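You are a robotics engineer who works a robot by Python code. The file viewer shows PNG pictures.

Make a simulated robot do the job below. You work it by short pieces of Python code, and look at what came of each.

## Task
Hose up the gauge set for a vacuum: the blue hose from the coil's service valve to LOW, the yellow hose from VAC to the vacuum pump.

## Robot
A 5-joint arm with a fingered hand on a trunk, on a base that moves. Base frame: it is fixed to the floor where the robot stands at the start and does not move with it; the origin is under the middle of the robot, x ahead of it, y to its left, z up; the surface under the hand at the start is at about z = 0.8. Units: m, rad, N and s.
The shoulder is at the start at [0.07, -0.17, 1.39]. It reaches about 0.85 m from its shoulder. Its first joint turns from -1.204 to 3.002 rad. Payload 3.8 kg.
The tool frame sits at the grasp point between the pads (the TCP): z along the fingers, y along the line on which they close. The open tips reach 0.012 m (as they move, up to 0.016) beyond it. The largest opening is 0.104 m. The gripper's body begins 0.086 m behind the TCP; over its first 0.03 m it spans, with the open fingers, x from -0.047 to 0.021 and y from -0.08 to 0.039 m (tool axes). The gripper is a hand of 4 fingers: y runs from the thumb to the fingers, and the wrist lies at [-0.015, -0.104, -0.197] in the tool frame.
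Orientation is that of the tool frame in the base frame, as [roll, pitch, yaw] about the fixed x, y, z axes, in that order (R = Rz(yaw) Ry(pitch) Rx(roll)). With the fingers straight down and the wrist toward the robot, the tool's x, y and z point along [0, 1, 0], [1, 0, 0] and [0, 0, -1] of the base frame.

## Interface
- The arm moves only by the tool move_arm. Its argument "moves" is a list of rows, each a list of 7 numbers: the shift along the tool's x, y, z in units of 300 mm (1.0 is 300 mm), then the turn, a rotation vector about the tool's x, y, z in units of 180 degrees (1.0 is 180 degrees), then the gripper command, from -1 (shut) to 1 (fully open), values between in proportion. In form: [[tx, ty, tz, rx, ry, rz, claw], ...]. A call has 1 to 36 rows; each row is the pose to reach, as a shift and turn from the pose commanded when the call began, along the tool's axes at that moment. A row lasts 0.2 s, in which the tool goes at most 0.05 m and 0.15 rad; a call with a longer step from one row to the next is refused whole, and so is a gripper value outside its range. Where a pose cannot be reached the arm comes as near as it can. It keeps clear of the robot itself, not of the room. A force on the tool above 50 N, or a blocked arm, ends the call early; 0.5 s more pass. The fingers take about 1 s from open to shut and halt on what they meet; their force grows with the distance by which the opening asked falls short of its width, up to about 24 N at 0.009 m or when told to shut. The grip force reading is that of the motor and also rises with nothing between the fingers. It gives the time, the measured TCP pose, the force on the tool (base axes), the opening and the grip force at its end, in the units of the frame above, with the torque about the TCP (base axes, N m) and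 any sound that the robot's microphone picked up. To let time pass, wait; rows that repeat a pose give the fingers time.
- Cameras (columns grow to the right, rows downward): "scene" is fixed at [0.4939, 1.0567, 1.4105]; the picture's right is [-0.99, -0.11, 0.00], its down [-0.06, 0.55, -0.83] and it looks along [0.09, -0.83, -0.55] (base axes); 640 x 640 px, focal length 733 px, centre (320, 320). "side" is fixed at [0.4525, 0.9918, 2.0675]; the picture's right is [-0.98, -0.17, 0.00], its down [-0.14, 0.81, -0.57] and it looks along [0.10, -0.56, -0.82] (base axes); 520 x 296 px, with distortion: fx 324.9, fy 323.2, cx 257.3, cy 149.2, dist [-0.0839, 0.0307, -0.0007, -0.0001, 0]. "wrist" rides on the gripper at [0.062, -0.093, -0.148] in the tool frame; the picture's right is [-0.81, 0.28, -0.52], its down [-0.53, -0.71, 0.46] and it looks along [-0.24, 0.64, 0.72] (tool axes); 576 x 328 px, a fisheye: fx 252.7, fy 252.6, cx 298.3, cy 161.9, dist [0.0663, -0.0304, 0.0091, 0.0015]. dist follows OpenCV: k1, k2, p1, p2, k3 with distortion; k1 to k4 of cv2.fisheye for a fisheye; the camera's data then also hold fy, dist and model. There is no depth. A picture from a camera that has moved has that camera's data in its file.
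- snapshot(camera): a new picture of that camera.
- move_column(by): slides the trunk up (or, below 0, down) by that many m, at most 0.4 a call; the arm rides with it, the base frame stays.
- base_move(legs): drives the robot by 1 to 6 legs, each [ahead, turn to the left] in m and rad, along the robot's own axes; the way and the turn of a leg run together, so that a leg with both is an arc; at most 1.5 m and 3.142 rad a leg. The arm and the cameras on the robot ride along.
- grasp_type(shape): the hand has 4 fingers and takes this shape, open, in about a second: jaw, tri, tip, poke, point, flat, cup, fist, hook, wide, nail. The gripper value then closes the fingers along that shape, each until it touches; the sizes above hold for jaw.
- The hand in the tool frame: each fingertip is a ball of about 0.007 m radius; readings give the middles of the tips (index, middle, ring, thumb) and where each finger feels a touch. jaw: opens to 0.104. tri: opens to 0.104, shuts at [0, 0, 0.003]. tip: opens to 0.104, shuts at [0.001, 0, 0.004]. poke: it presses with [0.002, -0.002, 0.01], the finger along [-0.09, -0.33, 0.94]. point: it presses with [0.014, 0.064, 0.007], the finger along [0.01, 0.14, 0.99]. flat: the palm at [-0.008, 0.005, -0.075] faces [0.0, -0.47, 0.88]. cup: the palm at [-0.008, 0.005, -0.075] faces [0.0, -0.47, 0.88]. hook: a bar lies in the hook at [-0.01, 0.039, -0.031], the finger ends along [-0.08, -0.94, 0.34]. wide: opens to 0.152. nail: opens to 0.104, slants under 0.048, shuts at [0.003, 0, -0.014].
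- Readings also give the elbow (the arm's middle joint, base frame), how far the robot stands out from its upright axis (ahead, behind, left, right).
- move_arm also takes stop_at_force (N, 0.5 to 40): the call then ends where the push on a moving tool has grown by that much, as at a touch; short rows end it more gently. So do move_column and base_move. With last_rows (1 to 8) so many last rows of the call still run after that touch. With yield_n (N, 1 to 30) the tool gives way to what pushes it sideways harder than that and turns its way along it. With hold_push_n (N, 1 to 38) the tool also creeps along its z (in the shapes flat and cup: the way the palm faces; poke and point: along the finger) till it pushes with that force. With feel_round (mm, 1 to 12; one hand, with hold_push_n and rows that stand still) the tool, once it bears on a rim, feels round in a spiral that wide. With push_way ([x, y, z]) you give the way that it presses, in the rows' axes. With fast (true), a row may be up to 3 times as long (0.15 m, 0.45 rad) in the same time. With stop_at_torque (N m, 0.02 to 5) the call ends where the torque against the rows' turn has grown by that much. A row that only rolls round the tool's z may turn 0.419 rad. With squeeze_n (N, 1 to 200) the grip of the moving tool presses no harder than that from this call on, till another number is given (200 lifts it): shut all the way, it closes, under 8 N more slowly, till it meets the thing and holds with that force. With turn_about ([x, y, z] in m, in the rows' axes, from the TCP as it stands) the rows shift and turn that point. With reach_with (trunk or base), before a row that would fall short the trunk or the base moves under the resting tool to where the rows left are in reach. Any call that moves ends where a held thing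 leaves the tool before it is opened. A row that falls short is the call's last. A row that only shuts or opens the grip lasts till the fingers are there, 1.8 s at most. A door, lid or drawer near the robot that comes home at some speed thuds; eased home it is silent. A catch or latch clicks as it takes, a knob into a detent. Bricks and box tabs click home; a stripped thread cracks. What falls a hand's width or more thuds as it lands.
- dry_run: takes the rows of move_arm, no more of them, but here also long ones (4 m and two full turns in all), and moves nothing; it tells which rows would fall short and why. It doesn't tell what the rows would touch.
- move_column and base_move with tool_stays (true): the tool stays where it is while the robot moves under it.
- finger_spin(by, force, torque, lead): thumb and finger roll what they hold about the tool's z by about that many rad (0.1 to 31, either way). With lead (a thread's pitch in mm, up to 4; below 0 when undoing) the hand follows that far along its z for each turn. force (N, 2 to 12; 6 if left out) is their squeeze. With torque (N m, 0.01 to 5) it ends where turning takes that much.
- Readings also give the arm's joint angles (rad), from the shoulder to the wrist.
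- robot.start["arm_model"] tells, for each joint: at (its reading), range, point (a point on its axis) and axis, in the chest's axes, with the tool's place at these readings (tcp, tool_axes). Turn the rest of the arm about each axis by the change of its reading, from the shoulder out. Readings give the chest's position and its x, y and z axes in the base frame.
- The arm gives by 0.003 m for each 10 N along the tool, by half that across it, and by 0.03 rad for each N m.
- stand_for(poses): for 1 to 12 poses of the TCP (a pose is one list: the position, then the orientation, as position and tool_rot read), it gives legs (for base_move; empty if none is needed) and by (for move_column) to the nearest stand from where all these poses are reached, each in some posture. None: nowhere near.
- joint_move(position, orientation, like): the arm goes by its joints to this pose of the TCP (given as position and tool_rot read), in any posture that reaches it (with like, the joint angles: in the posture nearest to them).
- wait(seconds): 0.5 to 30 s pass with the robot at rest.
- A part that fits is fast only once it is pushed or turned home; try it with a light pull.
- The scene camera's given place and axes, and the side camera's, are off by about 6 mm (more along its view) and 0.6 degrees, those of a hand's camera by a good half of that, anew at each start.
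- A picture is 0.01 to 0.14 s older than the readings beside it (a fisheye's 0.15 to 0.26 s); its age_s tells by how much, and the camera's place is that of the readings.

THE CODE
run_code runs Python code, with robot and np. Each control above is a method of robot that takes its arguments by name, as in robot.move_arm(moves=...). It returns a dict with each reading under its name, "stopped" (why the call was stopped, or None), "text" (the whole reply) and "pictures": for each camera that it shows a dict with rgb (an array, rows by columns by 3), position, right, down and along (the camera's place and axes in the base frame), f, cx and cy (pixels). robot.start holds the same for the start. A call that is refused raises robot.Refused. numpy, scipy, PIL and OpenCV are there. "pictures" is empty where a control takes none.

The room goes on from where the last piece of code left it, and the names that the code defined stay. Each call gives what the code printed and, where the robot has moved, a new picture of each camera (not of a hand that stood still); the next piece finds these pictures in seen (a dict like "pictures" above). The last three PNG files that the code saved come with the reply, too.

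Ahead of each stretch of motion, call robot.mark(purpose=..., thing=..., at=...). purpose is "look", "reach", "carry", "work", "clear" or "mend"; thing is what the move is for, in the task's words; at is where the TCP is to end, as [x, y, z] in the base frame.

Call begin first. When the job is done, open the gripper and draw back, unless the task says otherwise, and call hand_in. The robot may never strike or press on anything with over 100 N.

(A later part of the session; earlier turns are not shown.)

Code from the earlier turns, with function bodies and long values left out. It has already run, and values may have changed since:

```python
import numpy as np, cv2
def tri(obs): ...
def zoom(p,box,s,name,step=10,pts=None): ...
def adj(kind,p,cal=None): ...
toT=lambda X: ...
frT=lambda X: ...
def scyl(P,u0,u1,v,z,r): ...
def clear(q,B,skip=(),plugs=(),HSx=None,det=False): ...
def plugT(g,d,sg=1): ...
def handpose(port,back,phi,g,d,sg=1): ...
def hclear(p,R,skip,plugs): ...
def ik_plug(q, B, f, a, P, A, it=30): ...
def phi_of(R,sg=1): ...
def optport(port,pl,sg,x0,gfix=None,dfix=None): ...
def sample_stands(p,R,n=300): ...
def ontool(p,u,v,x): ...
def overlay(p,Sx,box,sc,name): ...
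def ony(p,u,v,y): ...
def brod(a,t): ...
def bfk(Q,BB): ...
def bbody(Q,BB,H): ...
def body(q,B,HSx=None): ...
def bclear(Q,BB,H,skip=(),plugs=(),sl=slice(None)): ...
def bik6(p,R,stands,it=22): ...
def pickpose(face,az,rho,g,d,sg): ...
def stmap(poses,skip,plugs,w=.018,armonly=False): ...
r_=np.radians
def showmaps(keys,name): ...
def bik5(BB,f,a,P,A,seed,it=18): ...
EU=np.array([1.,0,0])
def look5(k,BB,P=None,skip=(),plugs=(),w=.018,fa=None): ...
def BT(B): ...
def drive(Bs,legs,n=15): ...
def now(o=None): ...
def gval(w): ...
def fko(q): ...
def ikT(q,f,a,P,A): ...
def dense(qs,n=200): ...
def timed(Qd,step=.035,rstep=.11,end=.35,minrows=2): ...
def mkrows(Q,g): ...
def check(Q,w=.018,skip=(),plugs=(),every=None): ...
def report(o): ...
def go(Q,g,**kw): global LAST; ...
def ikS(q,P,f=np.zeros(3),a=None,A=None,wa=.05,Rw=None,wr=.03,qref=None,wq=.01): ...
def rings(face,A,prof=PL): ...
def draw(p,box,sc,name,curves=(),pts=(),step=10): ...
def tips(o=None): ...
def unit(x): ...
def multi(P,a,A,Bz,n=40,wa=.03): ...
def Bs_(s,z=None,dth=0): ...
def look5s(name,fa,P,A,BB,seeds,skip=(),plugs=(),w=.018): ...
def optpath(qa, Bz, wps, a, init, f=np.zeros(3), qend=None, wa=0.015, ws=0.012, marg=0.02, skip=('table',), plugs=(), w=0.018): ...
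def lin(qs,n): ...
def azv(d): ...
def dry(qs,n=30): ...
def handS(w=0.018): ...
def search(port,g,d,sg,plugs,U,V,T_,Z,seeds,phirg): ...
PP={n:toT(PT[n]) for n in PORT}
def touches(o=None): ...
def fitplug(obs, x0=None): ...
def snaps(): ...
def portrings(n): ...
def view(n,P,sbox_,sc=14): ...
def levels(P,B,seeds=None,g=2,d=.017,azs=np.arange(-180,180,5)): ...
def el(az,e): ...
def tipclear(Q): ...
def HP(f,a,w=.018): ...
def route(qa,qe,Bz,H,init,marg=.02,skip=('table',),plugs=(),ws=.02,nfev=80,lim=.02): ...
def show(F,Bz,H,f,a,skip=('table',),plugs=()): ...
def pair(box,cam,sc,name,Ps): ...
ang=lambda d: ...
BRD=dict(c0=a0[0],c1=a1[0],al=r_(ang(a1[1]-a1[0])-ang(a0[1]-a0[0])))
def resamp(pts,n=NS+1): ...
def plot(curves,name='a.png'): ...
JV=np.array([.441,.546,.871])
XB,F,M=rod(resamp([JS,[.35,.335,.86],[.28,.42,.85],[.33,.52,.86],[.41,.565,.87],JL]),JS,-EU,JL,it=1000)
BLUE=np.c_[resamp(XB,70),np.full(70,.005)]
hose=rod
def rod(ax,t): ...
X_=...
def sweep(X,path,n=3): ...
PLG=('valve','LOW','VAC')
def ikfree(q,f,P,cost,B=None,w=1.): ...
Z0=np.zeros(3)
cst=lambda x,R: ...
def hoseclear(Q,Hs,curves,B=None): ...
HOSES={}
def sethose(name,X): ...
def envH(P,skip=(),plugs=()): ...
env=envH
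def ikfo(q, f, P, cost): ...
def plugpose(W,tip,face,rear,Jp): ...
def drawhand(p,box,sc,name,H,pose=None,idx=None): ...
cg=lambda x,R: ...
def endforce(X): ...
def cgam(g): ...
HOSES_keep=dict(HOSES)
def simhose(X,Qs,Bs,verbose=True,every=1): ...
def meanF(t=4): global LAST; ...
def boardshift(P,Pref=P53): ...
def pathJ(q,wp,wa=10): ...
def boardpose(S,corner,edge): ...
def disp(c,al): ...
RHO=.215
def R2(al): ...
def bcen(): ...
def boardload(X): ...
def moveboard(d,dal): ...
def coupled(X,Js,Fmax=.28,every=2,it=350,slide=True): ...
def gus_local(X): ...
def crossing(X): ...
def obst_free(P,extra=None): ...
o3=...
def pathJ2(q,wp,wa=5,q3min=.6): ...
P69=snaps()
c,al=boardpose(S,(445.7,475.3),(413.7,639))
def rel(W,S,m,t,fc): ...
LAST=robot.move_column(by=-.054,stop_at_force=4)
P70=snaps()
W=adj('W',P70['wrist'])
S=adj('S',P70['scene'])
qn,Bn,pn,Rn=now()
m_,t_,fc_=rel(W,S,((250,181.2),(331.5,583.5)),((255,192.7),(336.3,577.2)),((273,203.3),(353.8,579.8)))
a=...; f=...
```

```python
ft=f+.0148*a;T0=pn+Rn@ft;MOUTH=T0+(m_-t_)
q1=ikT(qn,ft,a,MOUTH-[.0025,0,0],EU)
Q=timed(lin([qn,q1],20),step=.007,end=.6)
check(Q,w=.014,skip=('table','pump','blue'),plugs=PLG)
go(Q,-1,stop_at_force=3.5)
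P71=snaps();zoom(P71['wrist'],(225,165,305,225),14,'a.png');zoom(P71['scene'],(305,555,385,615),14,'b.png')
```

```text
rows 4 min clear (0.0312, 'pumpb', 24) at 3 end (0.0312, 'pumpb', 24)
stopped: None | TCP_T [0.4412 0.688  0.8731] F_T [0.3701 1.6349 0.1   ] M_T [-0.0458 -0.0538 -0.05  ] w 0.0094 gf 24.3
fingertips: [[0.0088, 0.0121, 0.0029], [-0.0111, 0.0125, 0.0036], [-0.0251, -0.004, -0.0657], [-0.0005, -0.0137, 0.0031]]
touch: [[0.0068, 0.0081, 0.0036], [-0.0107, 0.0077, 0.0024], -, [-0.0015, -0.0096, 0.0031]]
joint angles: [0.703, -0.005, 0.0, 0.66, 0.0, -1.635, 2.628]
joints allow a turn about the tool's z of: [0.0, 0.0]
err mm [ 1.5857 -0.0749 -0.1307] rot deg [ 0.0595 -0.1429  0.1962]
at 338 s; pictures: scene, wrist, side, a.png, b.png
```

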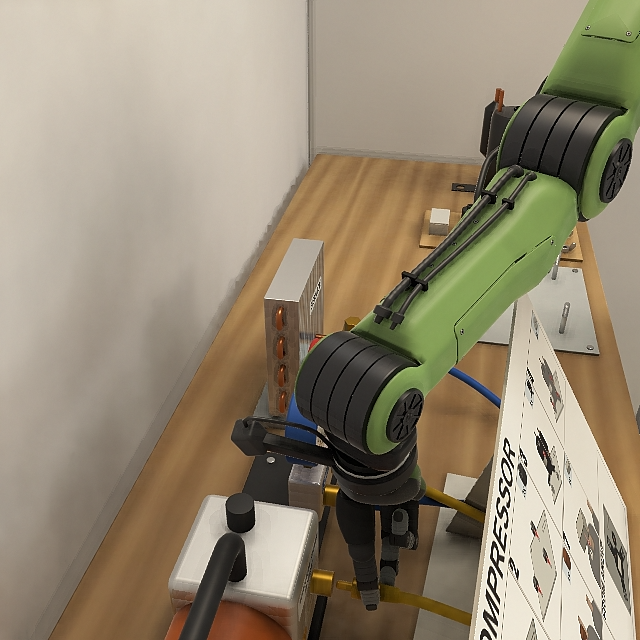

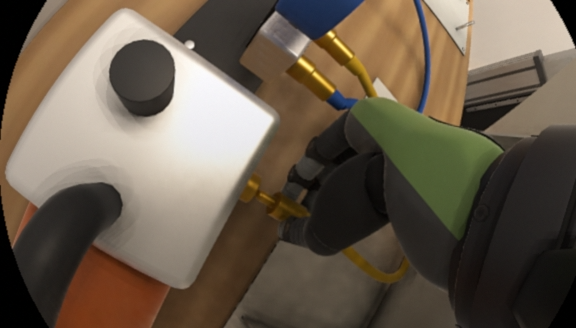

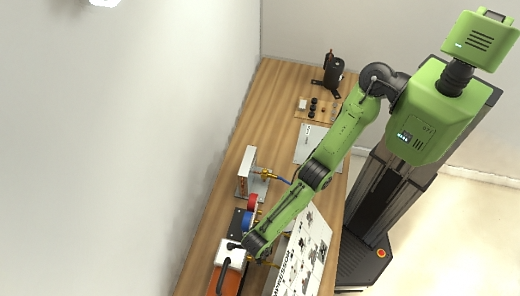

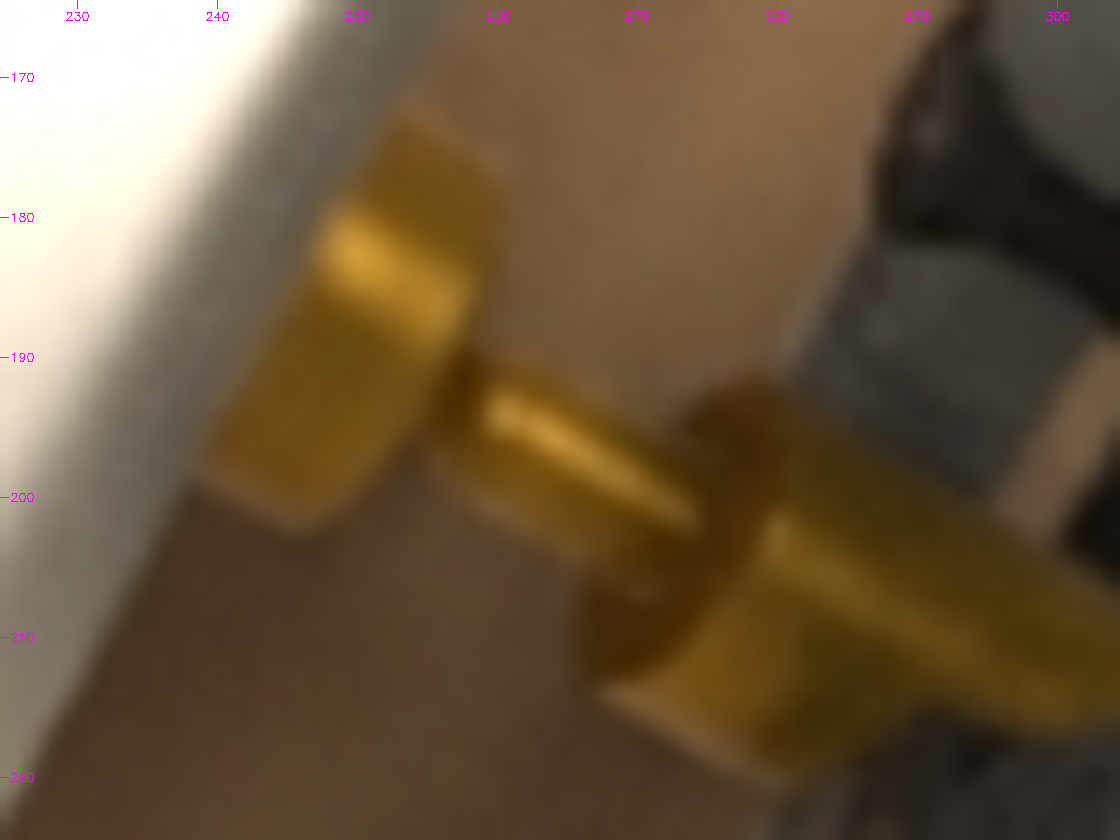

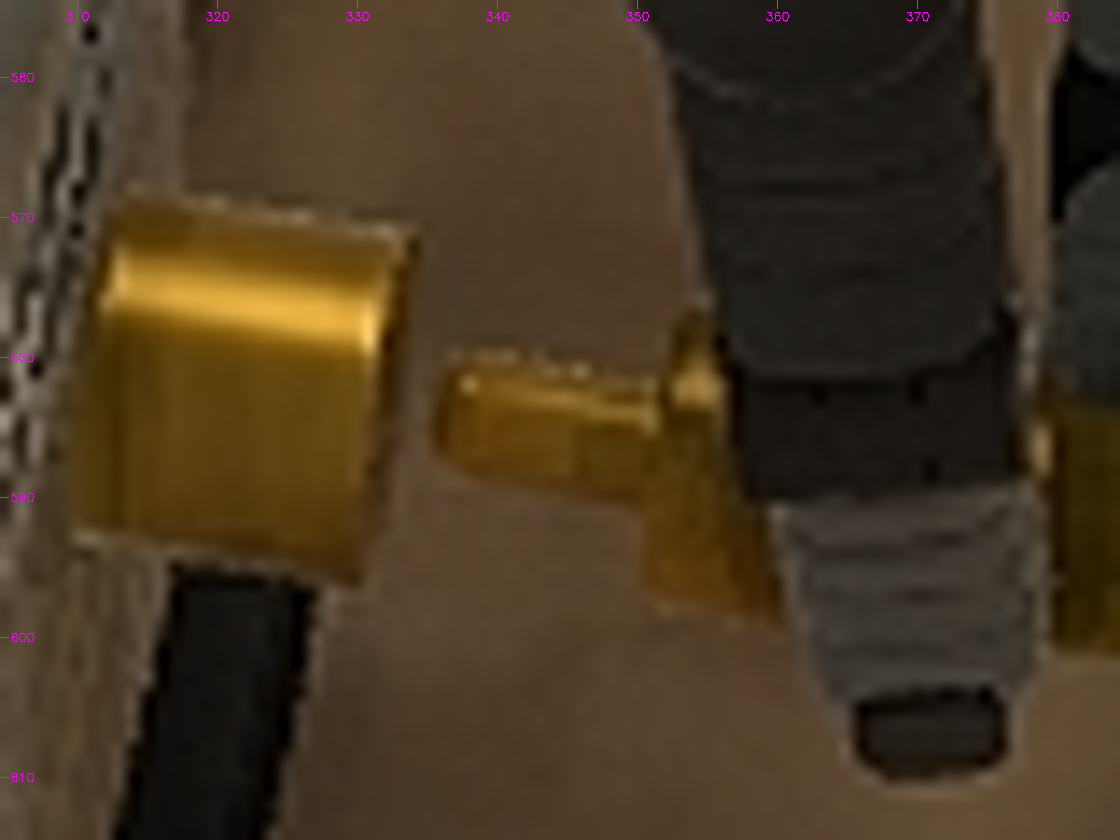

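```python
W=adj('W',P71['wrist']);S=adj('S',P71['scene']);qn,Bn,pn,Rn=now()
m_,t_,fc_=rel(W,S,((253.1,189.6),(331.5,583.6)),((255,192.7),(335.3,584.2)),((273,203.2),(351.7,587.2)))
d=m_-t_;assert abs(d[1])<.003 and abs(d[2])<.003
T0=pn+Rn@ft;MOUTH=T0+d
qs=[ikT(qn,ft,a,MOUTH+[s,0,0],EU) for s in (-.0015,.001,.004,.007,.009)]
robot.mark(purpose='work',thing='yellow hose into the vacuum pump',at=frT(fko(qs[-1])[0]+[.005,0,0]).tolist())
go(np.array(qs),-1,stop_at_force=5)
P72=snaps();zoom(P72['wrist'],(225,165,305,225),14,'a.png');zoom(P72['scene'],(305,555,385,615),14,'b.png')
```

```text
mouth [0.4735 0.6876 0.8678] [array([-0.4,  0. ]), array([ 0.3, -0.2])]
tip [0.4707 0.6884 0.8681] [array([ 0.6, -0. ]), array([-0.5,  0.3])]
face [0.4557 0.6888 0.8688] [array([-0.1,  0. ]), array([ 0.1, -0.1])]
mouth-tip mm [ 2.8 -0.8 -0.4] axis [ 0.999 -0.023 -0.045]
stopped: None | TCP_T [0.4508 0.6882 0.8739] F_T [-3.5494  1.7209 -0.6   ] M_T [-0.0315  0.0175 -0.04  ] w 0.0095 gf 24.0
fingertips: [[0.0059, 0.0122, 0.004], [-0.0104, 0.0114, 0.0034], [-0.0251, -0.004, -0.0657], [-0.0017, -0.0147, 0.0031]]
touch: [[0.0066, 0.0078, 0.0038], [-0.0099, 0.007, 0.0032], -, [-0.0012, -0.0087, 0.0028]]
joint angles: [0.773, 0.009, 0.0, 0.524, 0.0, -1.588, 2.621]
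joints allow a turn about the tool's z of: [0.0, 0.0]
err mm [-2.3327  0.8001  1.0434] rot deg [0.2261 0.1746 0.1629]
at 340 s; pictures: scene, wrist, side, a.png, b.png
```

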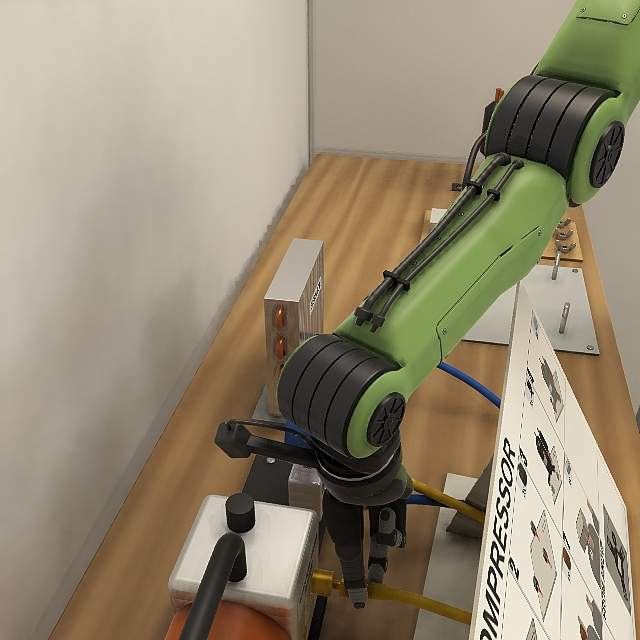

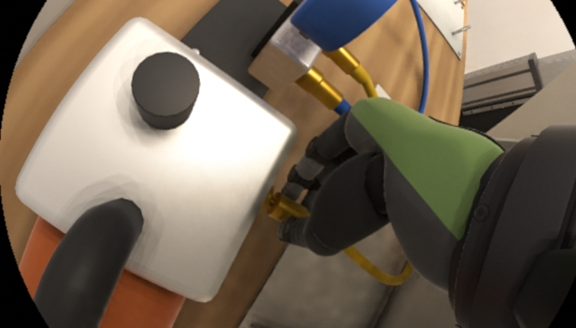

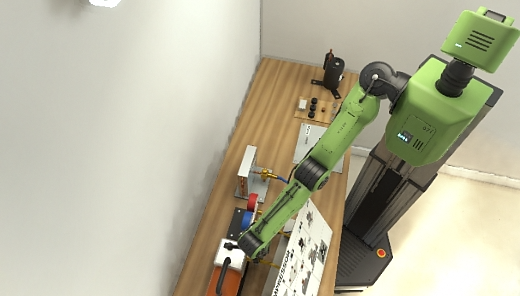

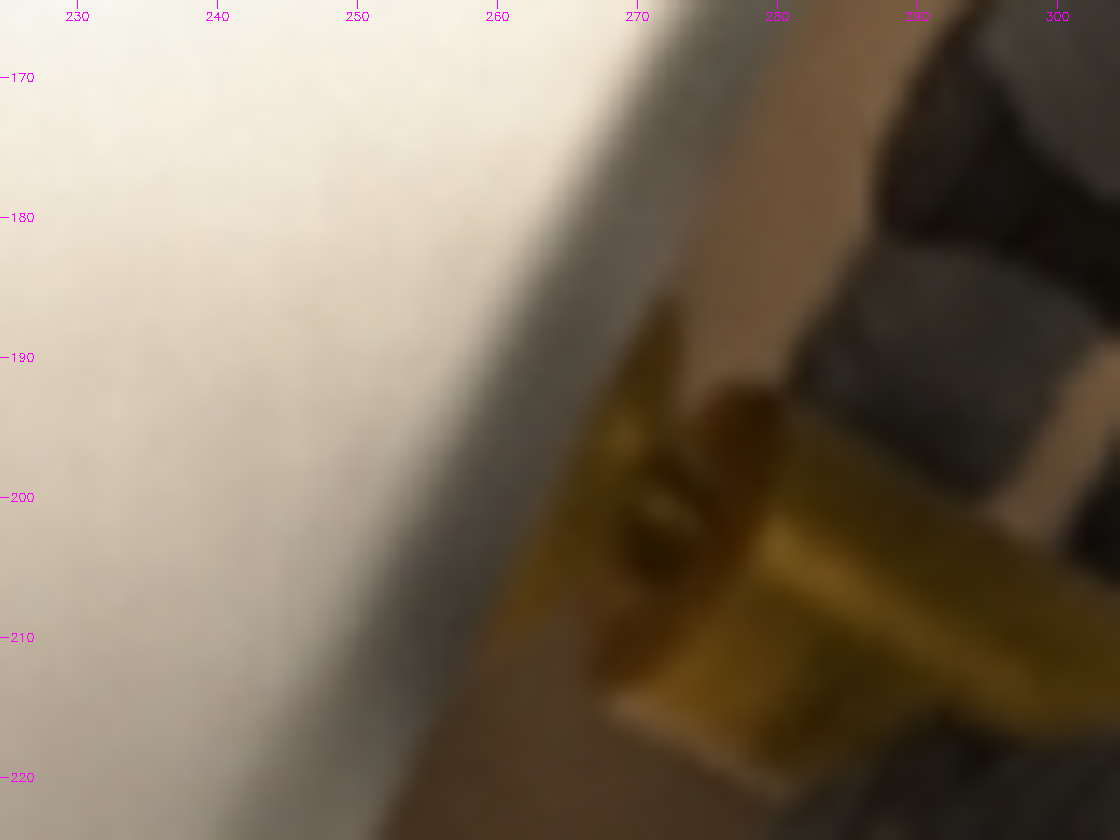

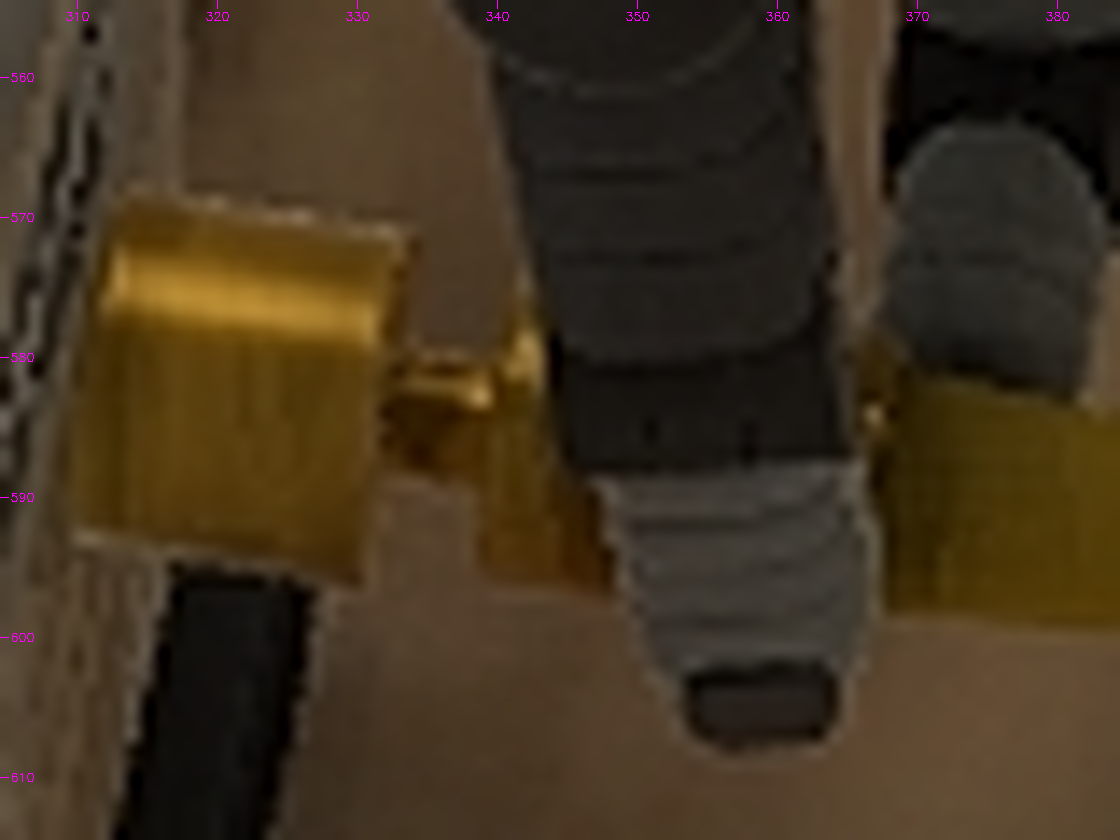

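```python
qn,Bn,pn,Rn=now();T0=pn+Rn@ft;A0=Rn@a
def iksoft(q,P,A,q3min=.36):
    return ikfo(q,ft,P,lambda x,R:np.r_[(R@a-A)*100,max(0,q3min-x[2])*100])
qs=[];q=qn
for s,bv in ((.002,0),(.004,.0002),(.0065,.0005),(.009,.0008),(.0115,.001)):
    q=iksoft(q,T0+[s,bv,-.0003],A0);qs.append(q);p_,R_=fko(q);print(np.round(q,3),np.round(p_+R_@ft-T0,4),np.round(R_@a,3),clear(q,Bn,('pump','blue','table'),PLG,handS(.014),True)[0])
go(np.array(qs),-1,stop_at_force=15)
P73=snaps();zoom(P73['wrist'],(225,165,305,225),14,'a.png');zoom(P73['scene'],(305,555,385,615),14,'b.png')
```

```text
[ 0.787  0.011  0.496 -1.575  2.619] [ 0.002   0.     -0.0003] [ 1.     0.003 -0.003] (0.0186, 'pumpb', 24)
[ 0.801  0.014  0.466 -1.562  2.617] [ 0.004   0.0002 -0.0003] [ 1.     0.003 -0.003] (0.0167, 'pumpb', 24)
[ 0.822  0.017  0.424 -1.542  2.615] [ 0.0065  0.0005 -0.0003] [ 1.     0.003 -0.003] (0.0144, 'pumpb', 24)
[ 0.847  0.019  0.373 -1.517  2.612] [ 0.009   0.0008 -0.0003] [ 1.     0.003 -0.003] (0.0121, 'pumpb', 24)
[ 0.853  0.022  0.36  -1.506  2.609] [ 0.0115  0.001  -0.0003] [ 1.     0.004 -0.   ] (0.01, 'pumpb', 24)
stopped: None | TCP_T [0.458  0.6883 0.873 ] F_T [-8.8473 -1.0128  0.5   ] M_T [-0.014  0.049 -0.12 ] w 0.0098 gf 24.1
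fingertips: [[0.0059, 0.0122, 0.004], [-0.011, 0.012, 0.0037], [-0.0251, -0.004, -0.0657], [-0.0017, -0.0147, 0.0031]]
touch: [[0.0065, 0.008, 0.0036], [-0.0084, 0.0076, 0.0021], -, [-0.0021, -0.0088, 0.0032]]
joint angles: [0.86, 0.017, 0.0, 0.339, 0.0, -1.501, 2.611]
joints allow a turn about the tool's z of: [0.0, 0.0]
heard: snap
err mm [-4.2377 -0.7602 -0.5592] rot deg [-0.4145  0.3565  0.1035]
at 342 s; pictures: scene, wrist, side, a.png, b.png
```

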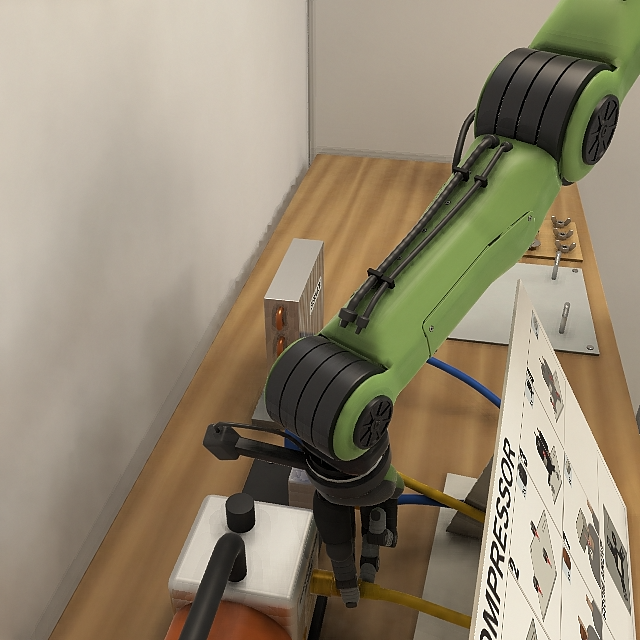

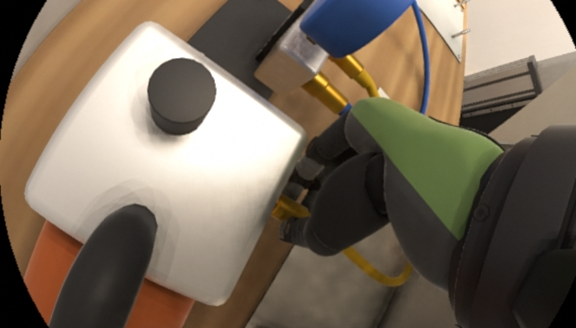

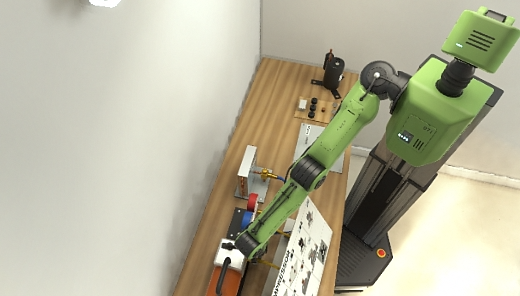

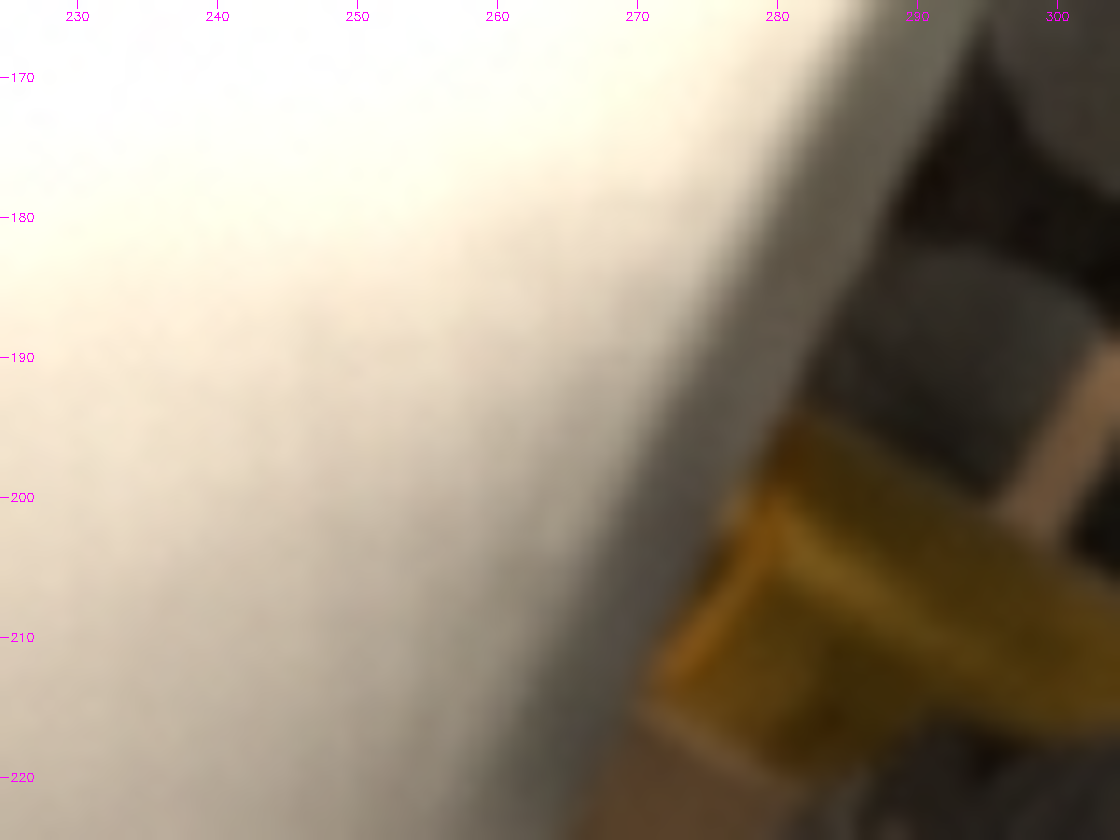

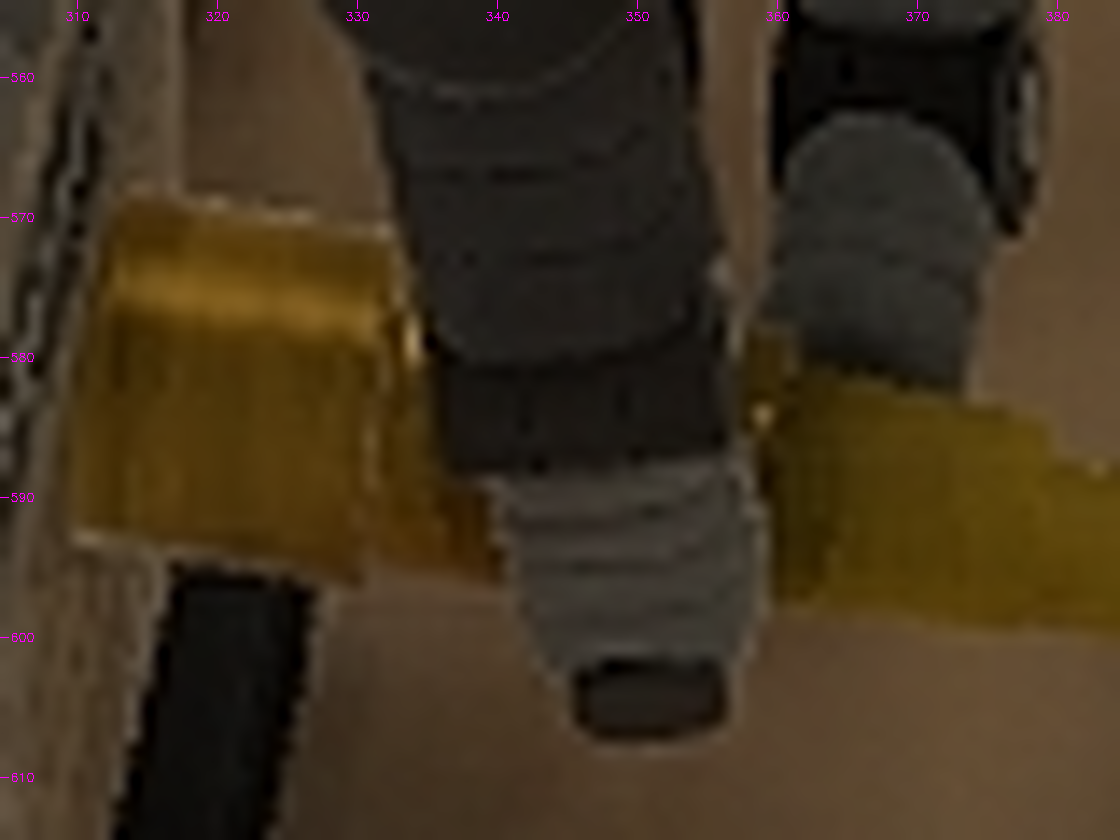

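```python
qn,Bn,pn,Rn=now();T0=pn+Rn@ft;A0=Rn@a
qs=[ikT(qn,ft,a,T0+[-s,-bv,0],A0) for s,bv in ((.004,.0005),(.008,.001),(.011,.001))]
robot.mark(purpose='work',thing='yellow hose at the vacuum pump (light pull)',at=frT(pn).tolist())
go(np.array(qs),-1,stop_at_force=15);meanF(1.5)
P74=snaps();zoom(P74['scene'],(305,555,385,615),14,'b.png');zoom(P74['scene'],(400,440,560,640),5,'a.png')
```

```text
stopped: None | TCP_T [0.4553 0.687  0.8734] F_T [ 5.0675  0.6084 -0.9   ] M_T [-0.0132  0.0391 -0.06  ] w 0.0093 gf 24.4
fingertips: [[0.0102, 0.0105, 0.0037], [-0.0087, 0.0103, 0.0026], [-0.0251, -0.004, -0.0657], [0.0004, -0.0144, 0.0023]]
touch: [[0.0095, 0.0073, 0.0035], [-0.009, 0.0078, 0.0026], -, [0.0011, -0.009, 0.0026]]
joint angles: [0.771, 0.012, 0.0, 0.529, 0.0, -1.583, 2.623]
joints allow a turn about the tool's z of: [0.0, 0.0]
err mm [ 8.2972 -0.2954  0.4152] rot deg [ 0.4545 -0.5477 -0.5405]
mean F_T [ 6.04  1.32 -0.84] ['touch: [[0.0093, 0.0062, 0.0044], [-0.0087, 0.0068, 0.0028], -, [0.0005, -0.0091, 0.0028]]']
at 344 s; pictures: scene, wrist, side, b.png, a.png
```

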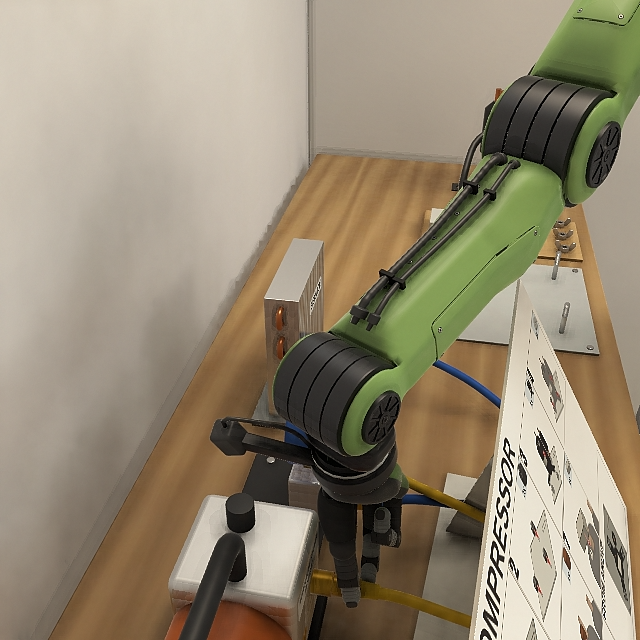

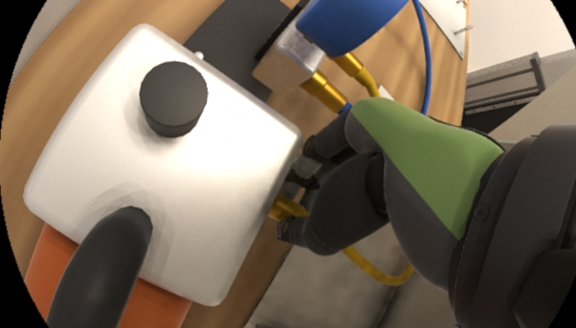

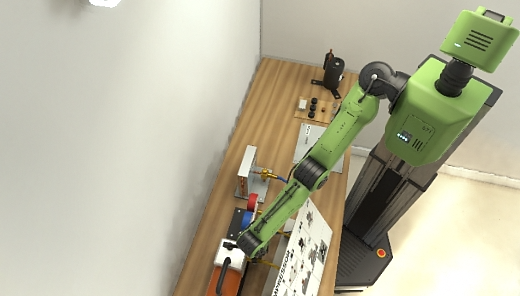

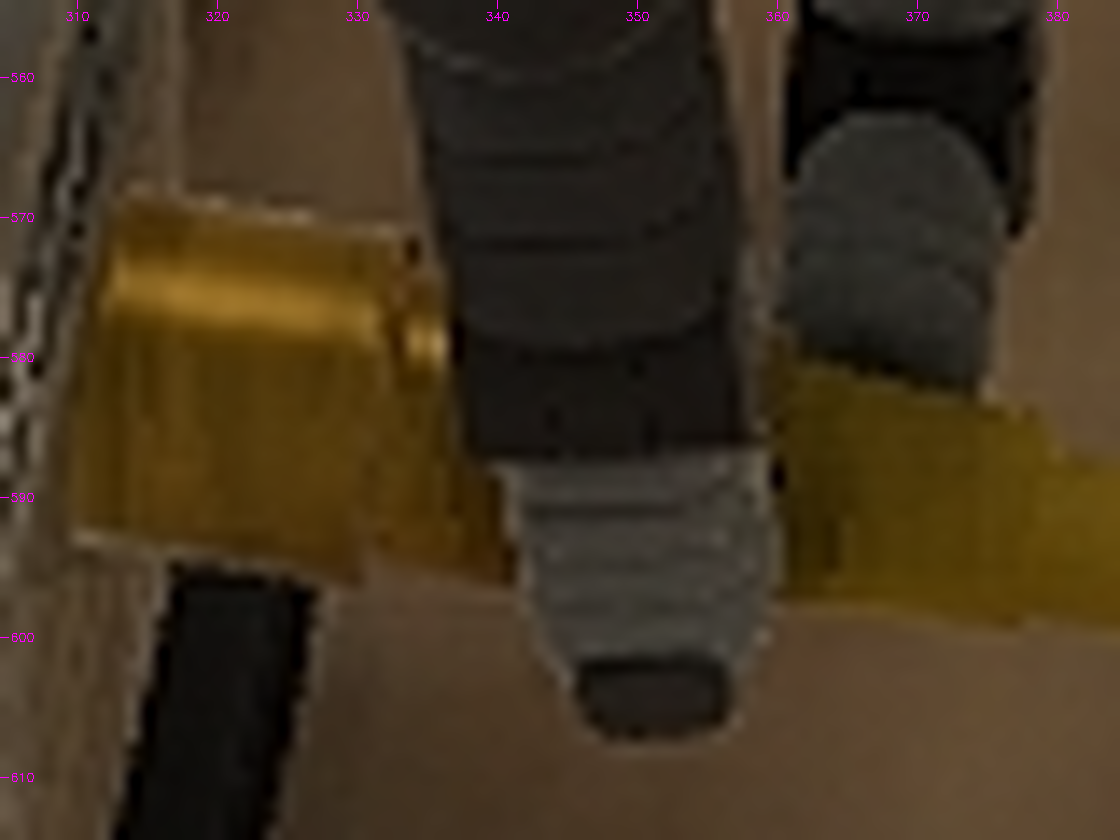

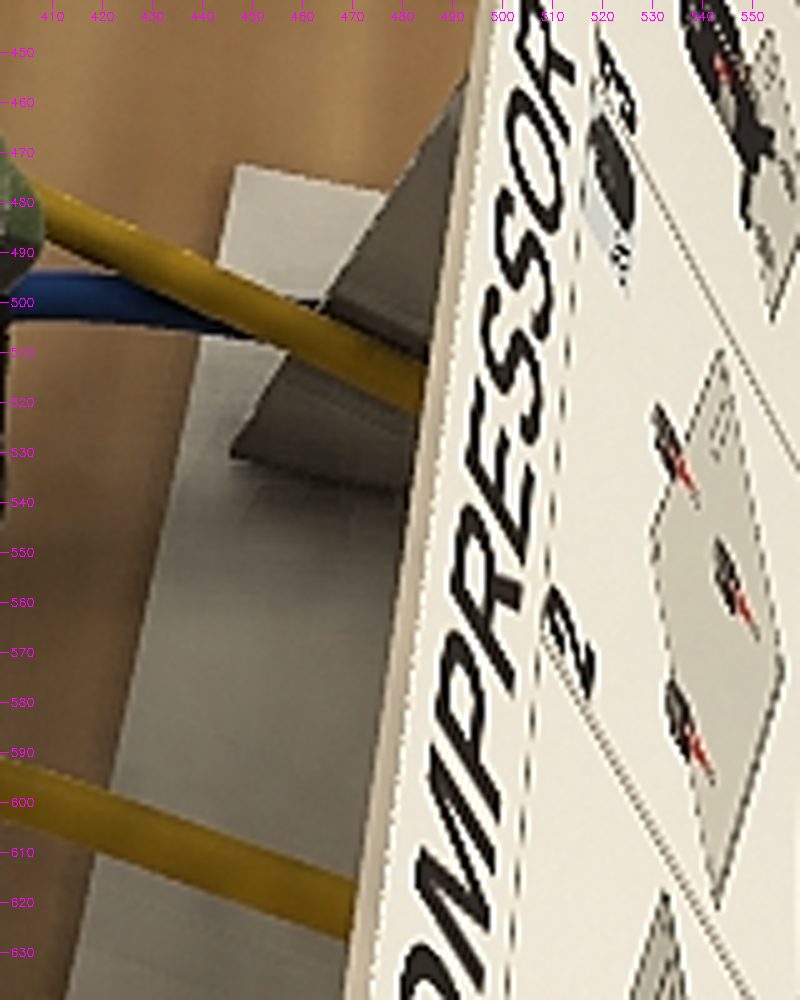

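```python
S=adj('S',P74['scene'])
c,al=boardpose(S,(446.8,472.3),(413,639));print(c,np.degrees(al));disp(c,al);BRD.update(c1=c,al=al)
print('orig check',boardpose(S,(401.5,466.3),(378.3,639)))
HOSES.clear();XF,F,M=hose(o3[-1],JV,-EU,np.array([.433,.69,.871]),{'blue':BLUE},it=800);HOSES.update(HOSES_keep);sethose('yellow',XF)
qn,Bn,pn,Rn=now()
H2=handS(.025)
q1=ikT(qn,Z0,a,pn+Rn@[0,0,-.014]+[.001,0,0],Rn@a);q2=ikT(q1,Z0,a,pn+Rn@[0,0,-.03]+[-.002,0,.006],Rn@a)
for q in (qn,q1,q2): print(np.round(q,2),np.round(fko(q)[0],3),clear(q,Bn,('table',),PLG+('pump',),H2,True))
for dz in (.02,.05): print(dz,clear(q2,Bn+[0,0,dz,0],('table',),PLG+('pump',),H2,True))
```

```text
[0.3791 0.472 ] -5.153367799171222
   foot centre [-0.0325  0.0075] 0.0334
   front edge centre [-0.0322  0.0161] 0.036
   near front corner [-0.0508  0.0169] 0.0535
   near back corner [-0.0516 -0.0005] 0.0516
   far back corner [-0.0143 -0.0021] 0.0144
orig check (array([0.4307, 0.4725]), np.float64(0.0064938305767751805))
[ 0.77  0.01  0.53 -1.58  2.62] [0.455 0.687 0.873] [(-0.0004, 'ppump', 9), (0.009, 'yellow', 9), (0.0165, 'pumpb', 24), (0.0209, 'g2', 8)]
[ 0.73  0.02  0.66 -1.68  2.62] [0.458 0.682 0.886] [(0.0048, 'ppump', 9), (0.015, 'yellow', 9), (0.0161, 'g2', 8), (0.0169, 'pumpb', 23)]
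[ 0.68  0.02  0.83 -1.8   2.62] [0.456 0.675 0.907] [(0.017, 'g2', 8), (0.0203, 'ppump', 0), (0.0219, 'pumpb', 1), (0.0296, 'yellow', 9)]
0.02 [(0.0203, 'g2', 8), (0.0219, 'pumpb', 1), (0.0358, 'ppump', 0), (0.0449, 'yellow', 9)]
0.05 [(0.0255, 'pumpb', 0), (0.0293, 'g2', 6), (0.0619, 'mani', 1), (0.0629, 'ppump', 0)]
at 344 s; pictures: none, as the robot has not moved
```

```python
q1=ikT(qn,Z0,a,pn+Rn@[0,0,-.014]+[.003,0,0],Rn@a);q2=ikT(q1,Z0,a,pn+Rn@[0,0,-.03]+[.0,0,.006],Rn@a)
robot.mark(purpose='clear',thing='yellow hose at the vacuum pump',at=frT(fko(q2)[0]+[0,0,.054]).tolist())
Q=np.vstack([qn,timed(lin([qn,q1,q2],30),step=.012,end=.5)])
rows=mkrows(Q,gval(.025));rows[0]=[0,0,0,0,0,0,gval(.025)]
assert robot.dry_run(moves=rows)['text'].startswith('every row')
LAST=robot.move_arm(moves=rows,stop_at_force=10);report(LAST)
assert not LAST['stopped']
print(clear(now()[0],now()[1]+[0,0,.054,0],('table',),PLG+('pump',),H2,True))
LAST=robot.move_column(by=.054);report(LAST)
P75=snaps();boardshift(P75,P74);zoom(P75['scene'],(280,430,520,640),4,'a.png',20)
```

```text
stopped: None | TCP_T [0.4556 0.6776 0.9068] F_T [ 0.5144 -0.1593  0.2   ] M_T [ 0.0407 -0.0068 -0.01  ] w 0.0258 gf 0.1
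fingertips: [[0.009, 0.0185, 0.0034], [-0.0092, 0.019, 0.0036], [-0.0252, -0.0069, -0.0551], [-0.0001, -0.0208, 0.0026]]
joint angles: [0.681, 0.023, 0.0, 0.822, 0.0, -1.798, 2.608]
joints allow a turn about the tool's z of: [0.0, 0.0]
[(0.0282, 'pumpb', 0), (0.0314, 'g2', 6), (0.0621, 'board', 38), (0.0653, 'mani', 1)]
stopped: None | TCP_T [0.4541 0.676  0.9608] F_T [-1.0403 -0.786   0.4   ] M_T [-0.0207  0.0084 -0.04  ] w 0.0258 gf 0.0
fingertips: [[0.009, 0.0185, 0.0034], [-0.0092, 0.019, 0.0036], [-0.0252, -0.0069, -0.0551], [-0.0001, -0.0208, 0.0026]]
joint angles: [0.679, 0.021, 0.0, 0.824, 0.0, -1.799, 2.608]
board px shift [(0, 0, 1.0), (0, 0, 1.0), (-1, 5, 0.57)]
at 350 s; pictures: scene, wrist, side, a.png
```

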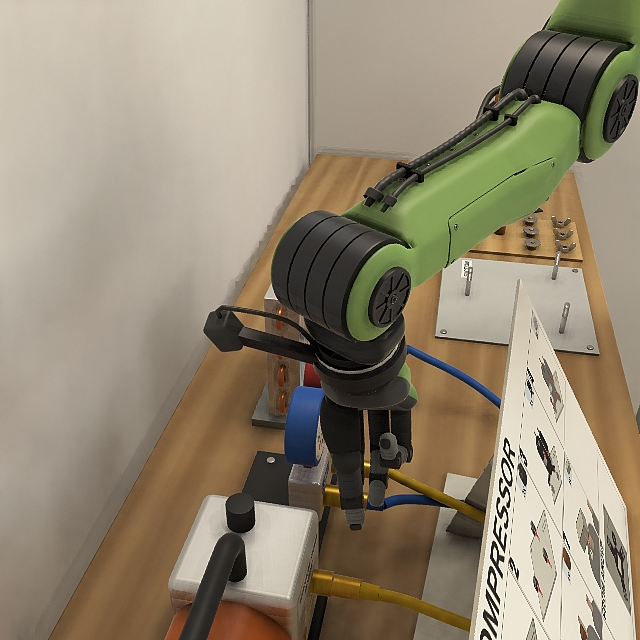

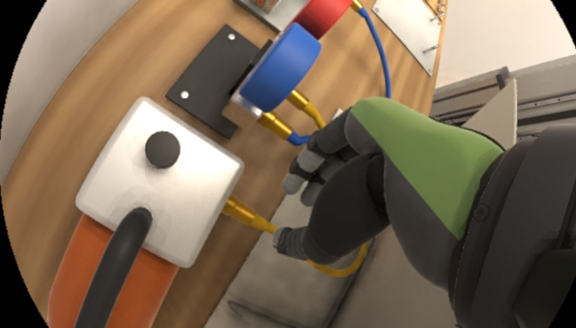

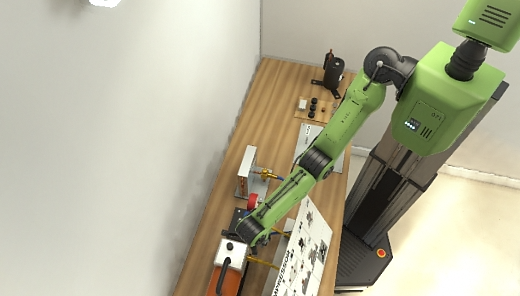

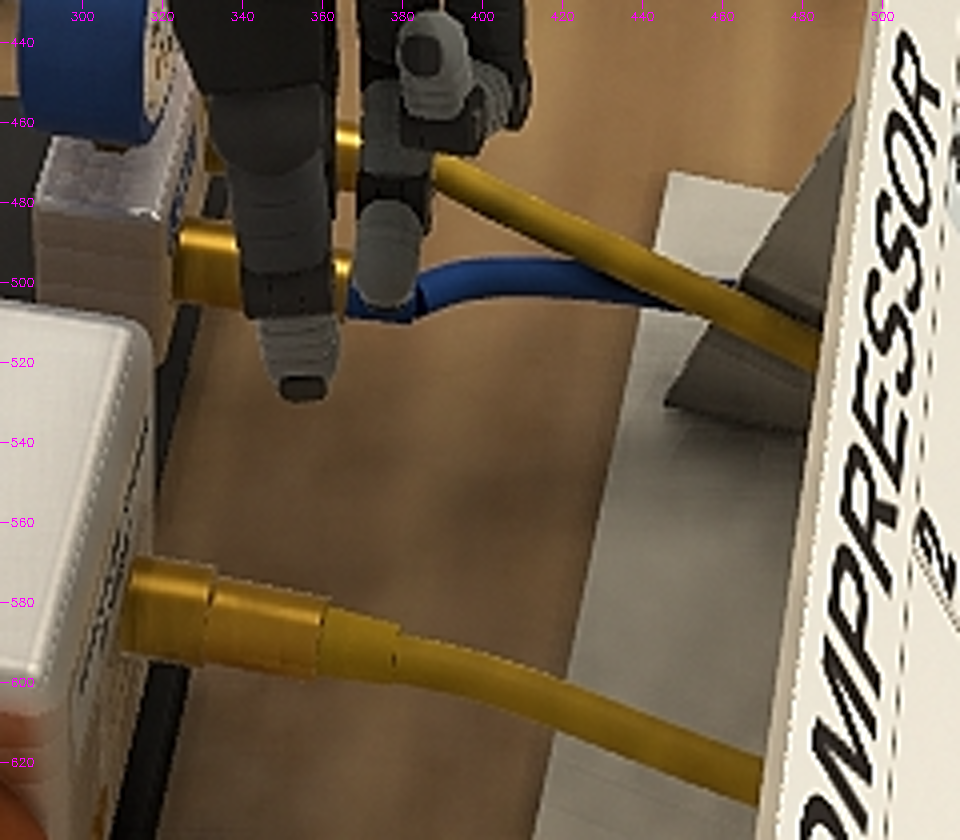

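```python
BRD_f=dict(BRD);HOSES.clear()
def loads(XY_,XB_):
    XY_,_,_=hose(XY_,JV,-EU,np.array([.433,.69,.871]),None,it=700)
    XB_,_,_=hose(XB_,np.array([.441,.325,.871]),-EU,np.array([.441,.5905,.871]),None,it=700)
    Fy,My=boardload(XY_);Fb,Mb=boardload(XB_);F=Fy+Fb;n=np.hypot(np.hypot(*F[:2]),(My+Mb)/RHO)
    print('corner',np.round(BRD['c1']-BRD['c0'],3),round(np.degrees(BRD['al']),1),'yellow',np.round(Fy,2),'blue',np.round(Fb,2),'n',round(n,2));return XY_,XB_
Xy,Xb=XF.copy(),XB.copy()
print(XB[[0,-1]])
for k in range(5):
    Xy,Xb=loads(Xy,Xb)
    piv=np.array([.345,.95]);dal=.0075/.47;BRD['c1']=piv+R2(dal)@(BRD['c1']-piv);BRD['al']+=dal
BRD.update(BRD_f);HOSES.update(HOSES_keep);sethose('yellow',XF)
```

```text
[[0.441 0.325 0.871]
 [0.441 0.591 0.871]]
corner [-0.052 -0.   ] -5.2 yellow [ 0.03  0.34 -0.03] blue [-0.12  0.24 -0.06] n 0.67
corner [-0.044  0.   ] -4.2 yellow [ 0.02  0.32 -0.03] blue [-0.22  0.26 -0.1 ] n 0.66
corner [-0.036  0.001] -3.3 yellow [ 0.02  0.31 -0.02] blue [-0.38  0.21 -0.17] n 0.64
corner [-0.029  0.002] -2.4 yellow [ 0.01  0.29 -0.02] blue [-0.36  0.3  -0.16] n 0.7
corner [-0.021  0.003] -1.5 yellow [ 0.01  0.29 -0.02] blue [-0.21  0.52 -0.09] n 0.88
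at 350 s; pictures: none, as the robot has not moved
```

```python
HOSES.clear()
BRD.update(c1=np.array([.4316,.4948]),al=.0245)
Xb0,_,_=hose(X_ if False else XB,np.array([.441,.325,.871]),-EU,np.array([.441,.5905,.871]),None,it=1500);Fb,Mb=boardload(Xb0);print('earlier, blue alone',np.round(Fb,2),round(np.hypot(np.hypot(*Fb[:2]),Mb/RHO),2),crossing(Xb0))
BRD.update(BRD_f)
Xy=resamp([(.441,.546,.871),(.39,.562,.866),(.34,.585,.85),(.28,.62,.825),(.27,.68,.815),(.32,.725,.83),(.39,.712,.855),(.433,.69,.871)]);Xb=XB.copy()
for k in range(5):
    Xy,Xb=loads(Xy,Xb);print('   cross',crossing(Xy),crossing(Xb))
    if k==0: Xy0,Xb0=Xy.copy(),Xb.copy()
    piv=np.array([.345,.95]);dal=.0075/.47;BRD['c1']=piv+R2(dal)@(BRD['c1']-piv);BRD['al']+=dal
BRD.update(BRD_f);HOSES.update(HOSES_keep);sethose('yellow',Xy0);sethose('blue',Xb0)
draw(adj('S',P75['scene']),(300,320,540,640),3,'a.png',curves=[frT(Xy0),frT(Xb0)],step=20)
```

```text
earlier, blue alone [-0.01  0.59  0.  ] 0.62 (np.float64(0.43), np.float64(0.859), np.float64(0.008))
corner [-0.052 -0.   ] -5.2 yellow [-0.14 -0.59 -0.06] blue [-0.12  0.24 -0.06] n 0.5
   cross (np.float64(0.04), np.float64(0.868), np.float64(0.039)) (np.float64(0.39), np.float64(0.84), np.float64(0.008))
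corner [-0.044  0.   ] -4.2 yellow [-0.05 -0.72 -0.03] blue [-0.22  0.26 -0.1 ] n 0.61
   cross (np.float64(0.04), np.float64(0.867), np.float64(0.028)) (np.float64(0.39), np.float64(0.842), np.float64(0.008))
corner [-0.036  0.001] -3.3 yellow [-0.05 -0.9  -0.03] blue [-0.38  0.21 -0.17] n 0.93
   cross (np.float64(0.04), np.float64(0.867), np.float64(0.022)) (np.float64(0.4), np.float64(0.843), np.float64(0.007))
corner [-0.029  0.002] -2.4 yellow [-0.05 -1.12 -0.03] blue [-0.36  0.3  -0.16] n 1.04
   cross (np.float64(0.04), np.float64(0.867), np.float64(0.016)) (np.float64(0.4), np.float64(0.845), np.float64(0.006))
corner [-0.021  0.003] -1.5 yellow [-0.15 -1.39 -0.07] blue [-0.21  0.52 -0.09] n 1.06
   cross (np.float64(0.04), np.float64(0.868), np.float64(0.013)) (np.float64(0.41), np.float64(0.848), np.float64(0.005))
at 350 s; pictures: a.png
```

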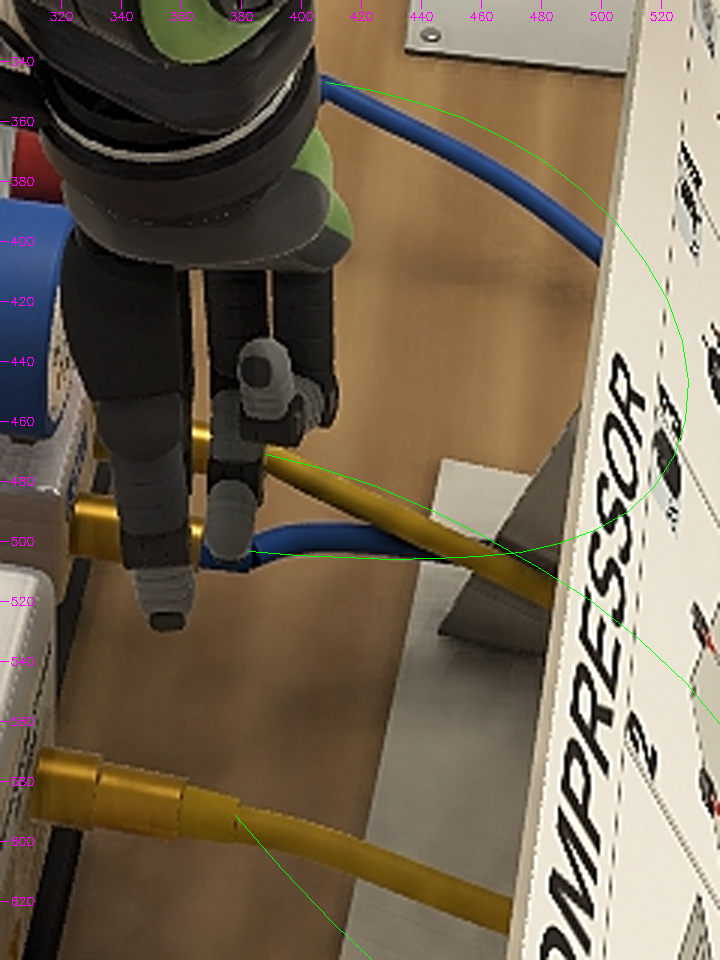

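```python
qn,Bn,pn,Rn=now();IX=np.array([.009,.0185,.0034]);H2=handS(.026)
def front(v,z):
    us=np.arange(.15,.3,.0005);d=env(np.c_[us,np.full(len(us),v),np.full(len(us),z)])['board'];return us[np.argmax(d<.007)]
print('tip centre touches at u',front(.525,.832),front(.525,.84))
uc=front(.525,.835)
for g in (0,-8,-15):
    cost=lambda x,R:np.r_[R[2,1]*8,(R[2,0]+np.sin(r_(g)))*20,R[1,0]*8]
    q=np.array([0.,0,1.5,-1.8,2.8])
    for du in (-.012,.0,.022):
        q=ikfo(q,IX,np.array([uc+du,.525,.835]),cost);p_,R_=fko(q)
        Sx,_,_=body(q,Bn,H2);E=env(Sx[:,:3]);d=E['board']-Sx[:,3]
        print(g,du,np.round(q,2),'x',np.round(R_[:,0],2),'z',np.round(R_[:,2],2),'board: tip',round(d[0],3),'rest',round(d[3:].min(),3),d[3:].argmin()+3,'table',round((E['table']-Sx[:,3])[:len(H2)].min(),3))
```

```text
tip centre touches at u 0.19500000000000003 0.19950000000000004
0 -0.012 [ 0.32 -0.15  0.78 -1.73  0.6 ] x [-0.56  0.8  -0.22] z [-0.74 -0.6  -0.3 ] board: tip -0.001 rest -0.033 43 table 0.016
0 0.0 [ 0.31 -0.15  0.8  -1.7   0.4 ] x [-0.69  0.72 -0.08] z [-0.67 -0.67 -0.32] board: tip -0.004 rest -0.034 43 table 0.015
0 0.022 [-0.04 -0.15  1.42 -1.49 -0.09] x [-0.89  0.42  0.16] z [-0.39 -0.56 -0.73] board: tip 0.0 rest -0.02 41 table 0.023
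-8 -0.012 [ 0.3  -0.15  0.8  -1.72  0.54] x [-0.6   0.78 -0.17] z [-0.72 -0.62 -0.31] board: tip -0.002 rest -0.033 43 table 0.016
-8 0.0 [ 0.29 -0.15  0.84 -1.69  0.32] x [-0.73  0.68 -0.03] z [-0.63 -0.7  -0.34] board: tip -0.005 rest -0.033 43 table 0.015
-8 0.022 [ 0.01 -0.15  1.36 -1.53 -0.16] x [-0.92  0.35  0.17] z [-0.37 -0.61 -0.7 ] board: tip 0.0 rest -0.023 41 table 0.022
-15 -0.012 [ 0.3  -0.15  0.82 -1.72  0.49] x [-0.63  0.76 -0.14] z [-0.7  -0.64 -0.31] board: tip -0.002 rest -0.033 43 table 0.015
-15 0.0 [ 0.29 -0.15  0.85 -1.69  0.26] x [-0.76  0.65  0.  ] z [-0.61 -0.71 -0.35] board: tip -0.005 rest -0.033 51 table 0.015
-15 0.022 [ 0.11 -0.15  1.21 -1.59 -0.26] x [-0.95  0.24  0.21] z [-0.32 -0.71 -0.63] board: tip 0.0 rest -0.027 42 table 0.019
at 350 s; pictures: none, as the robot has not moved
```

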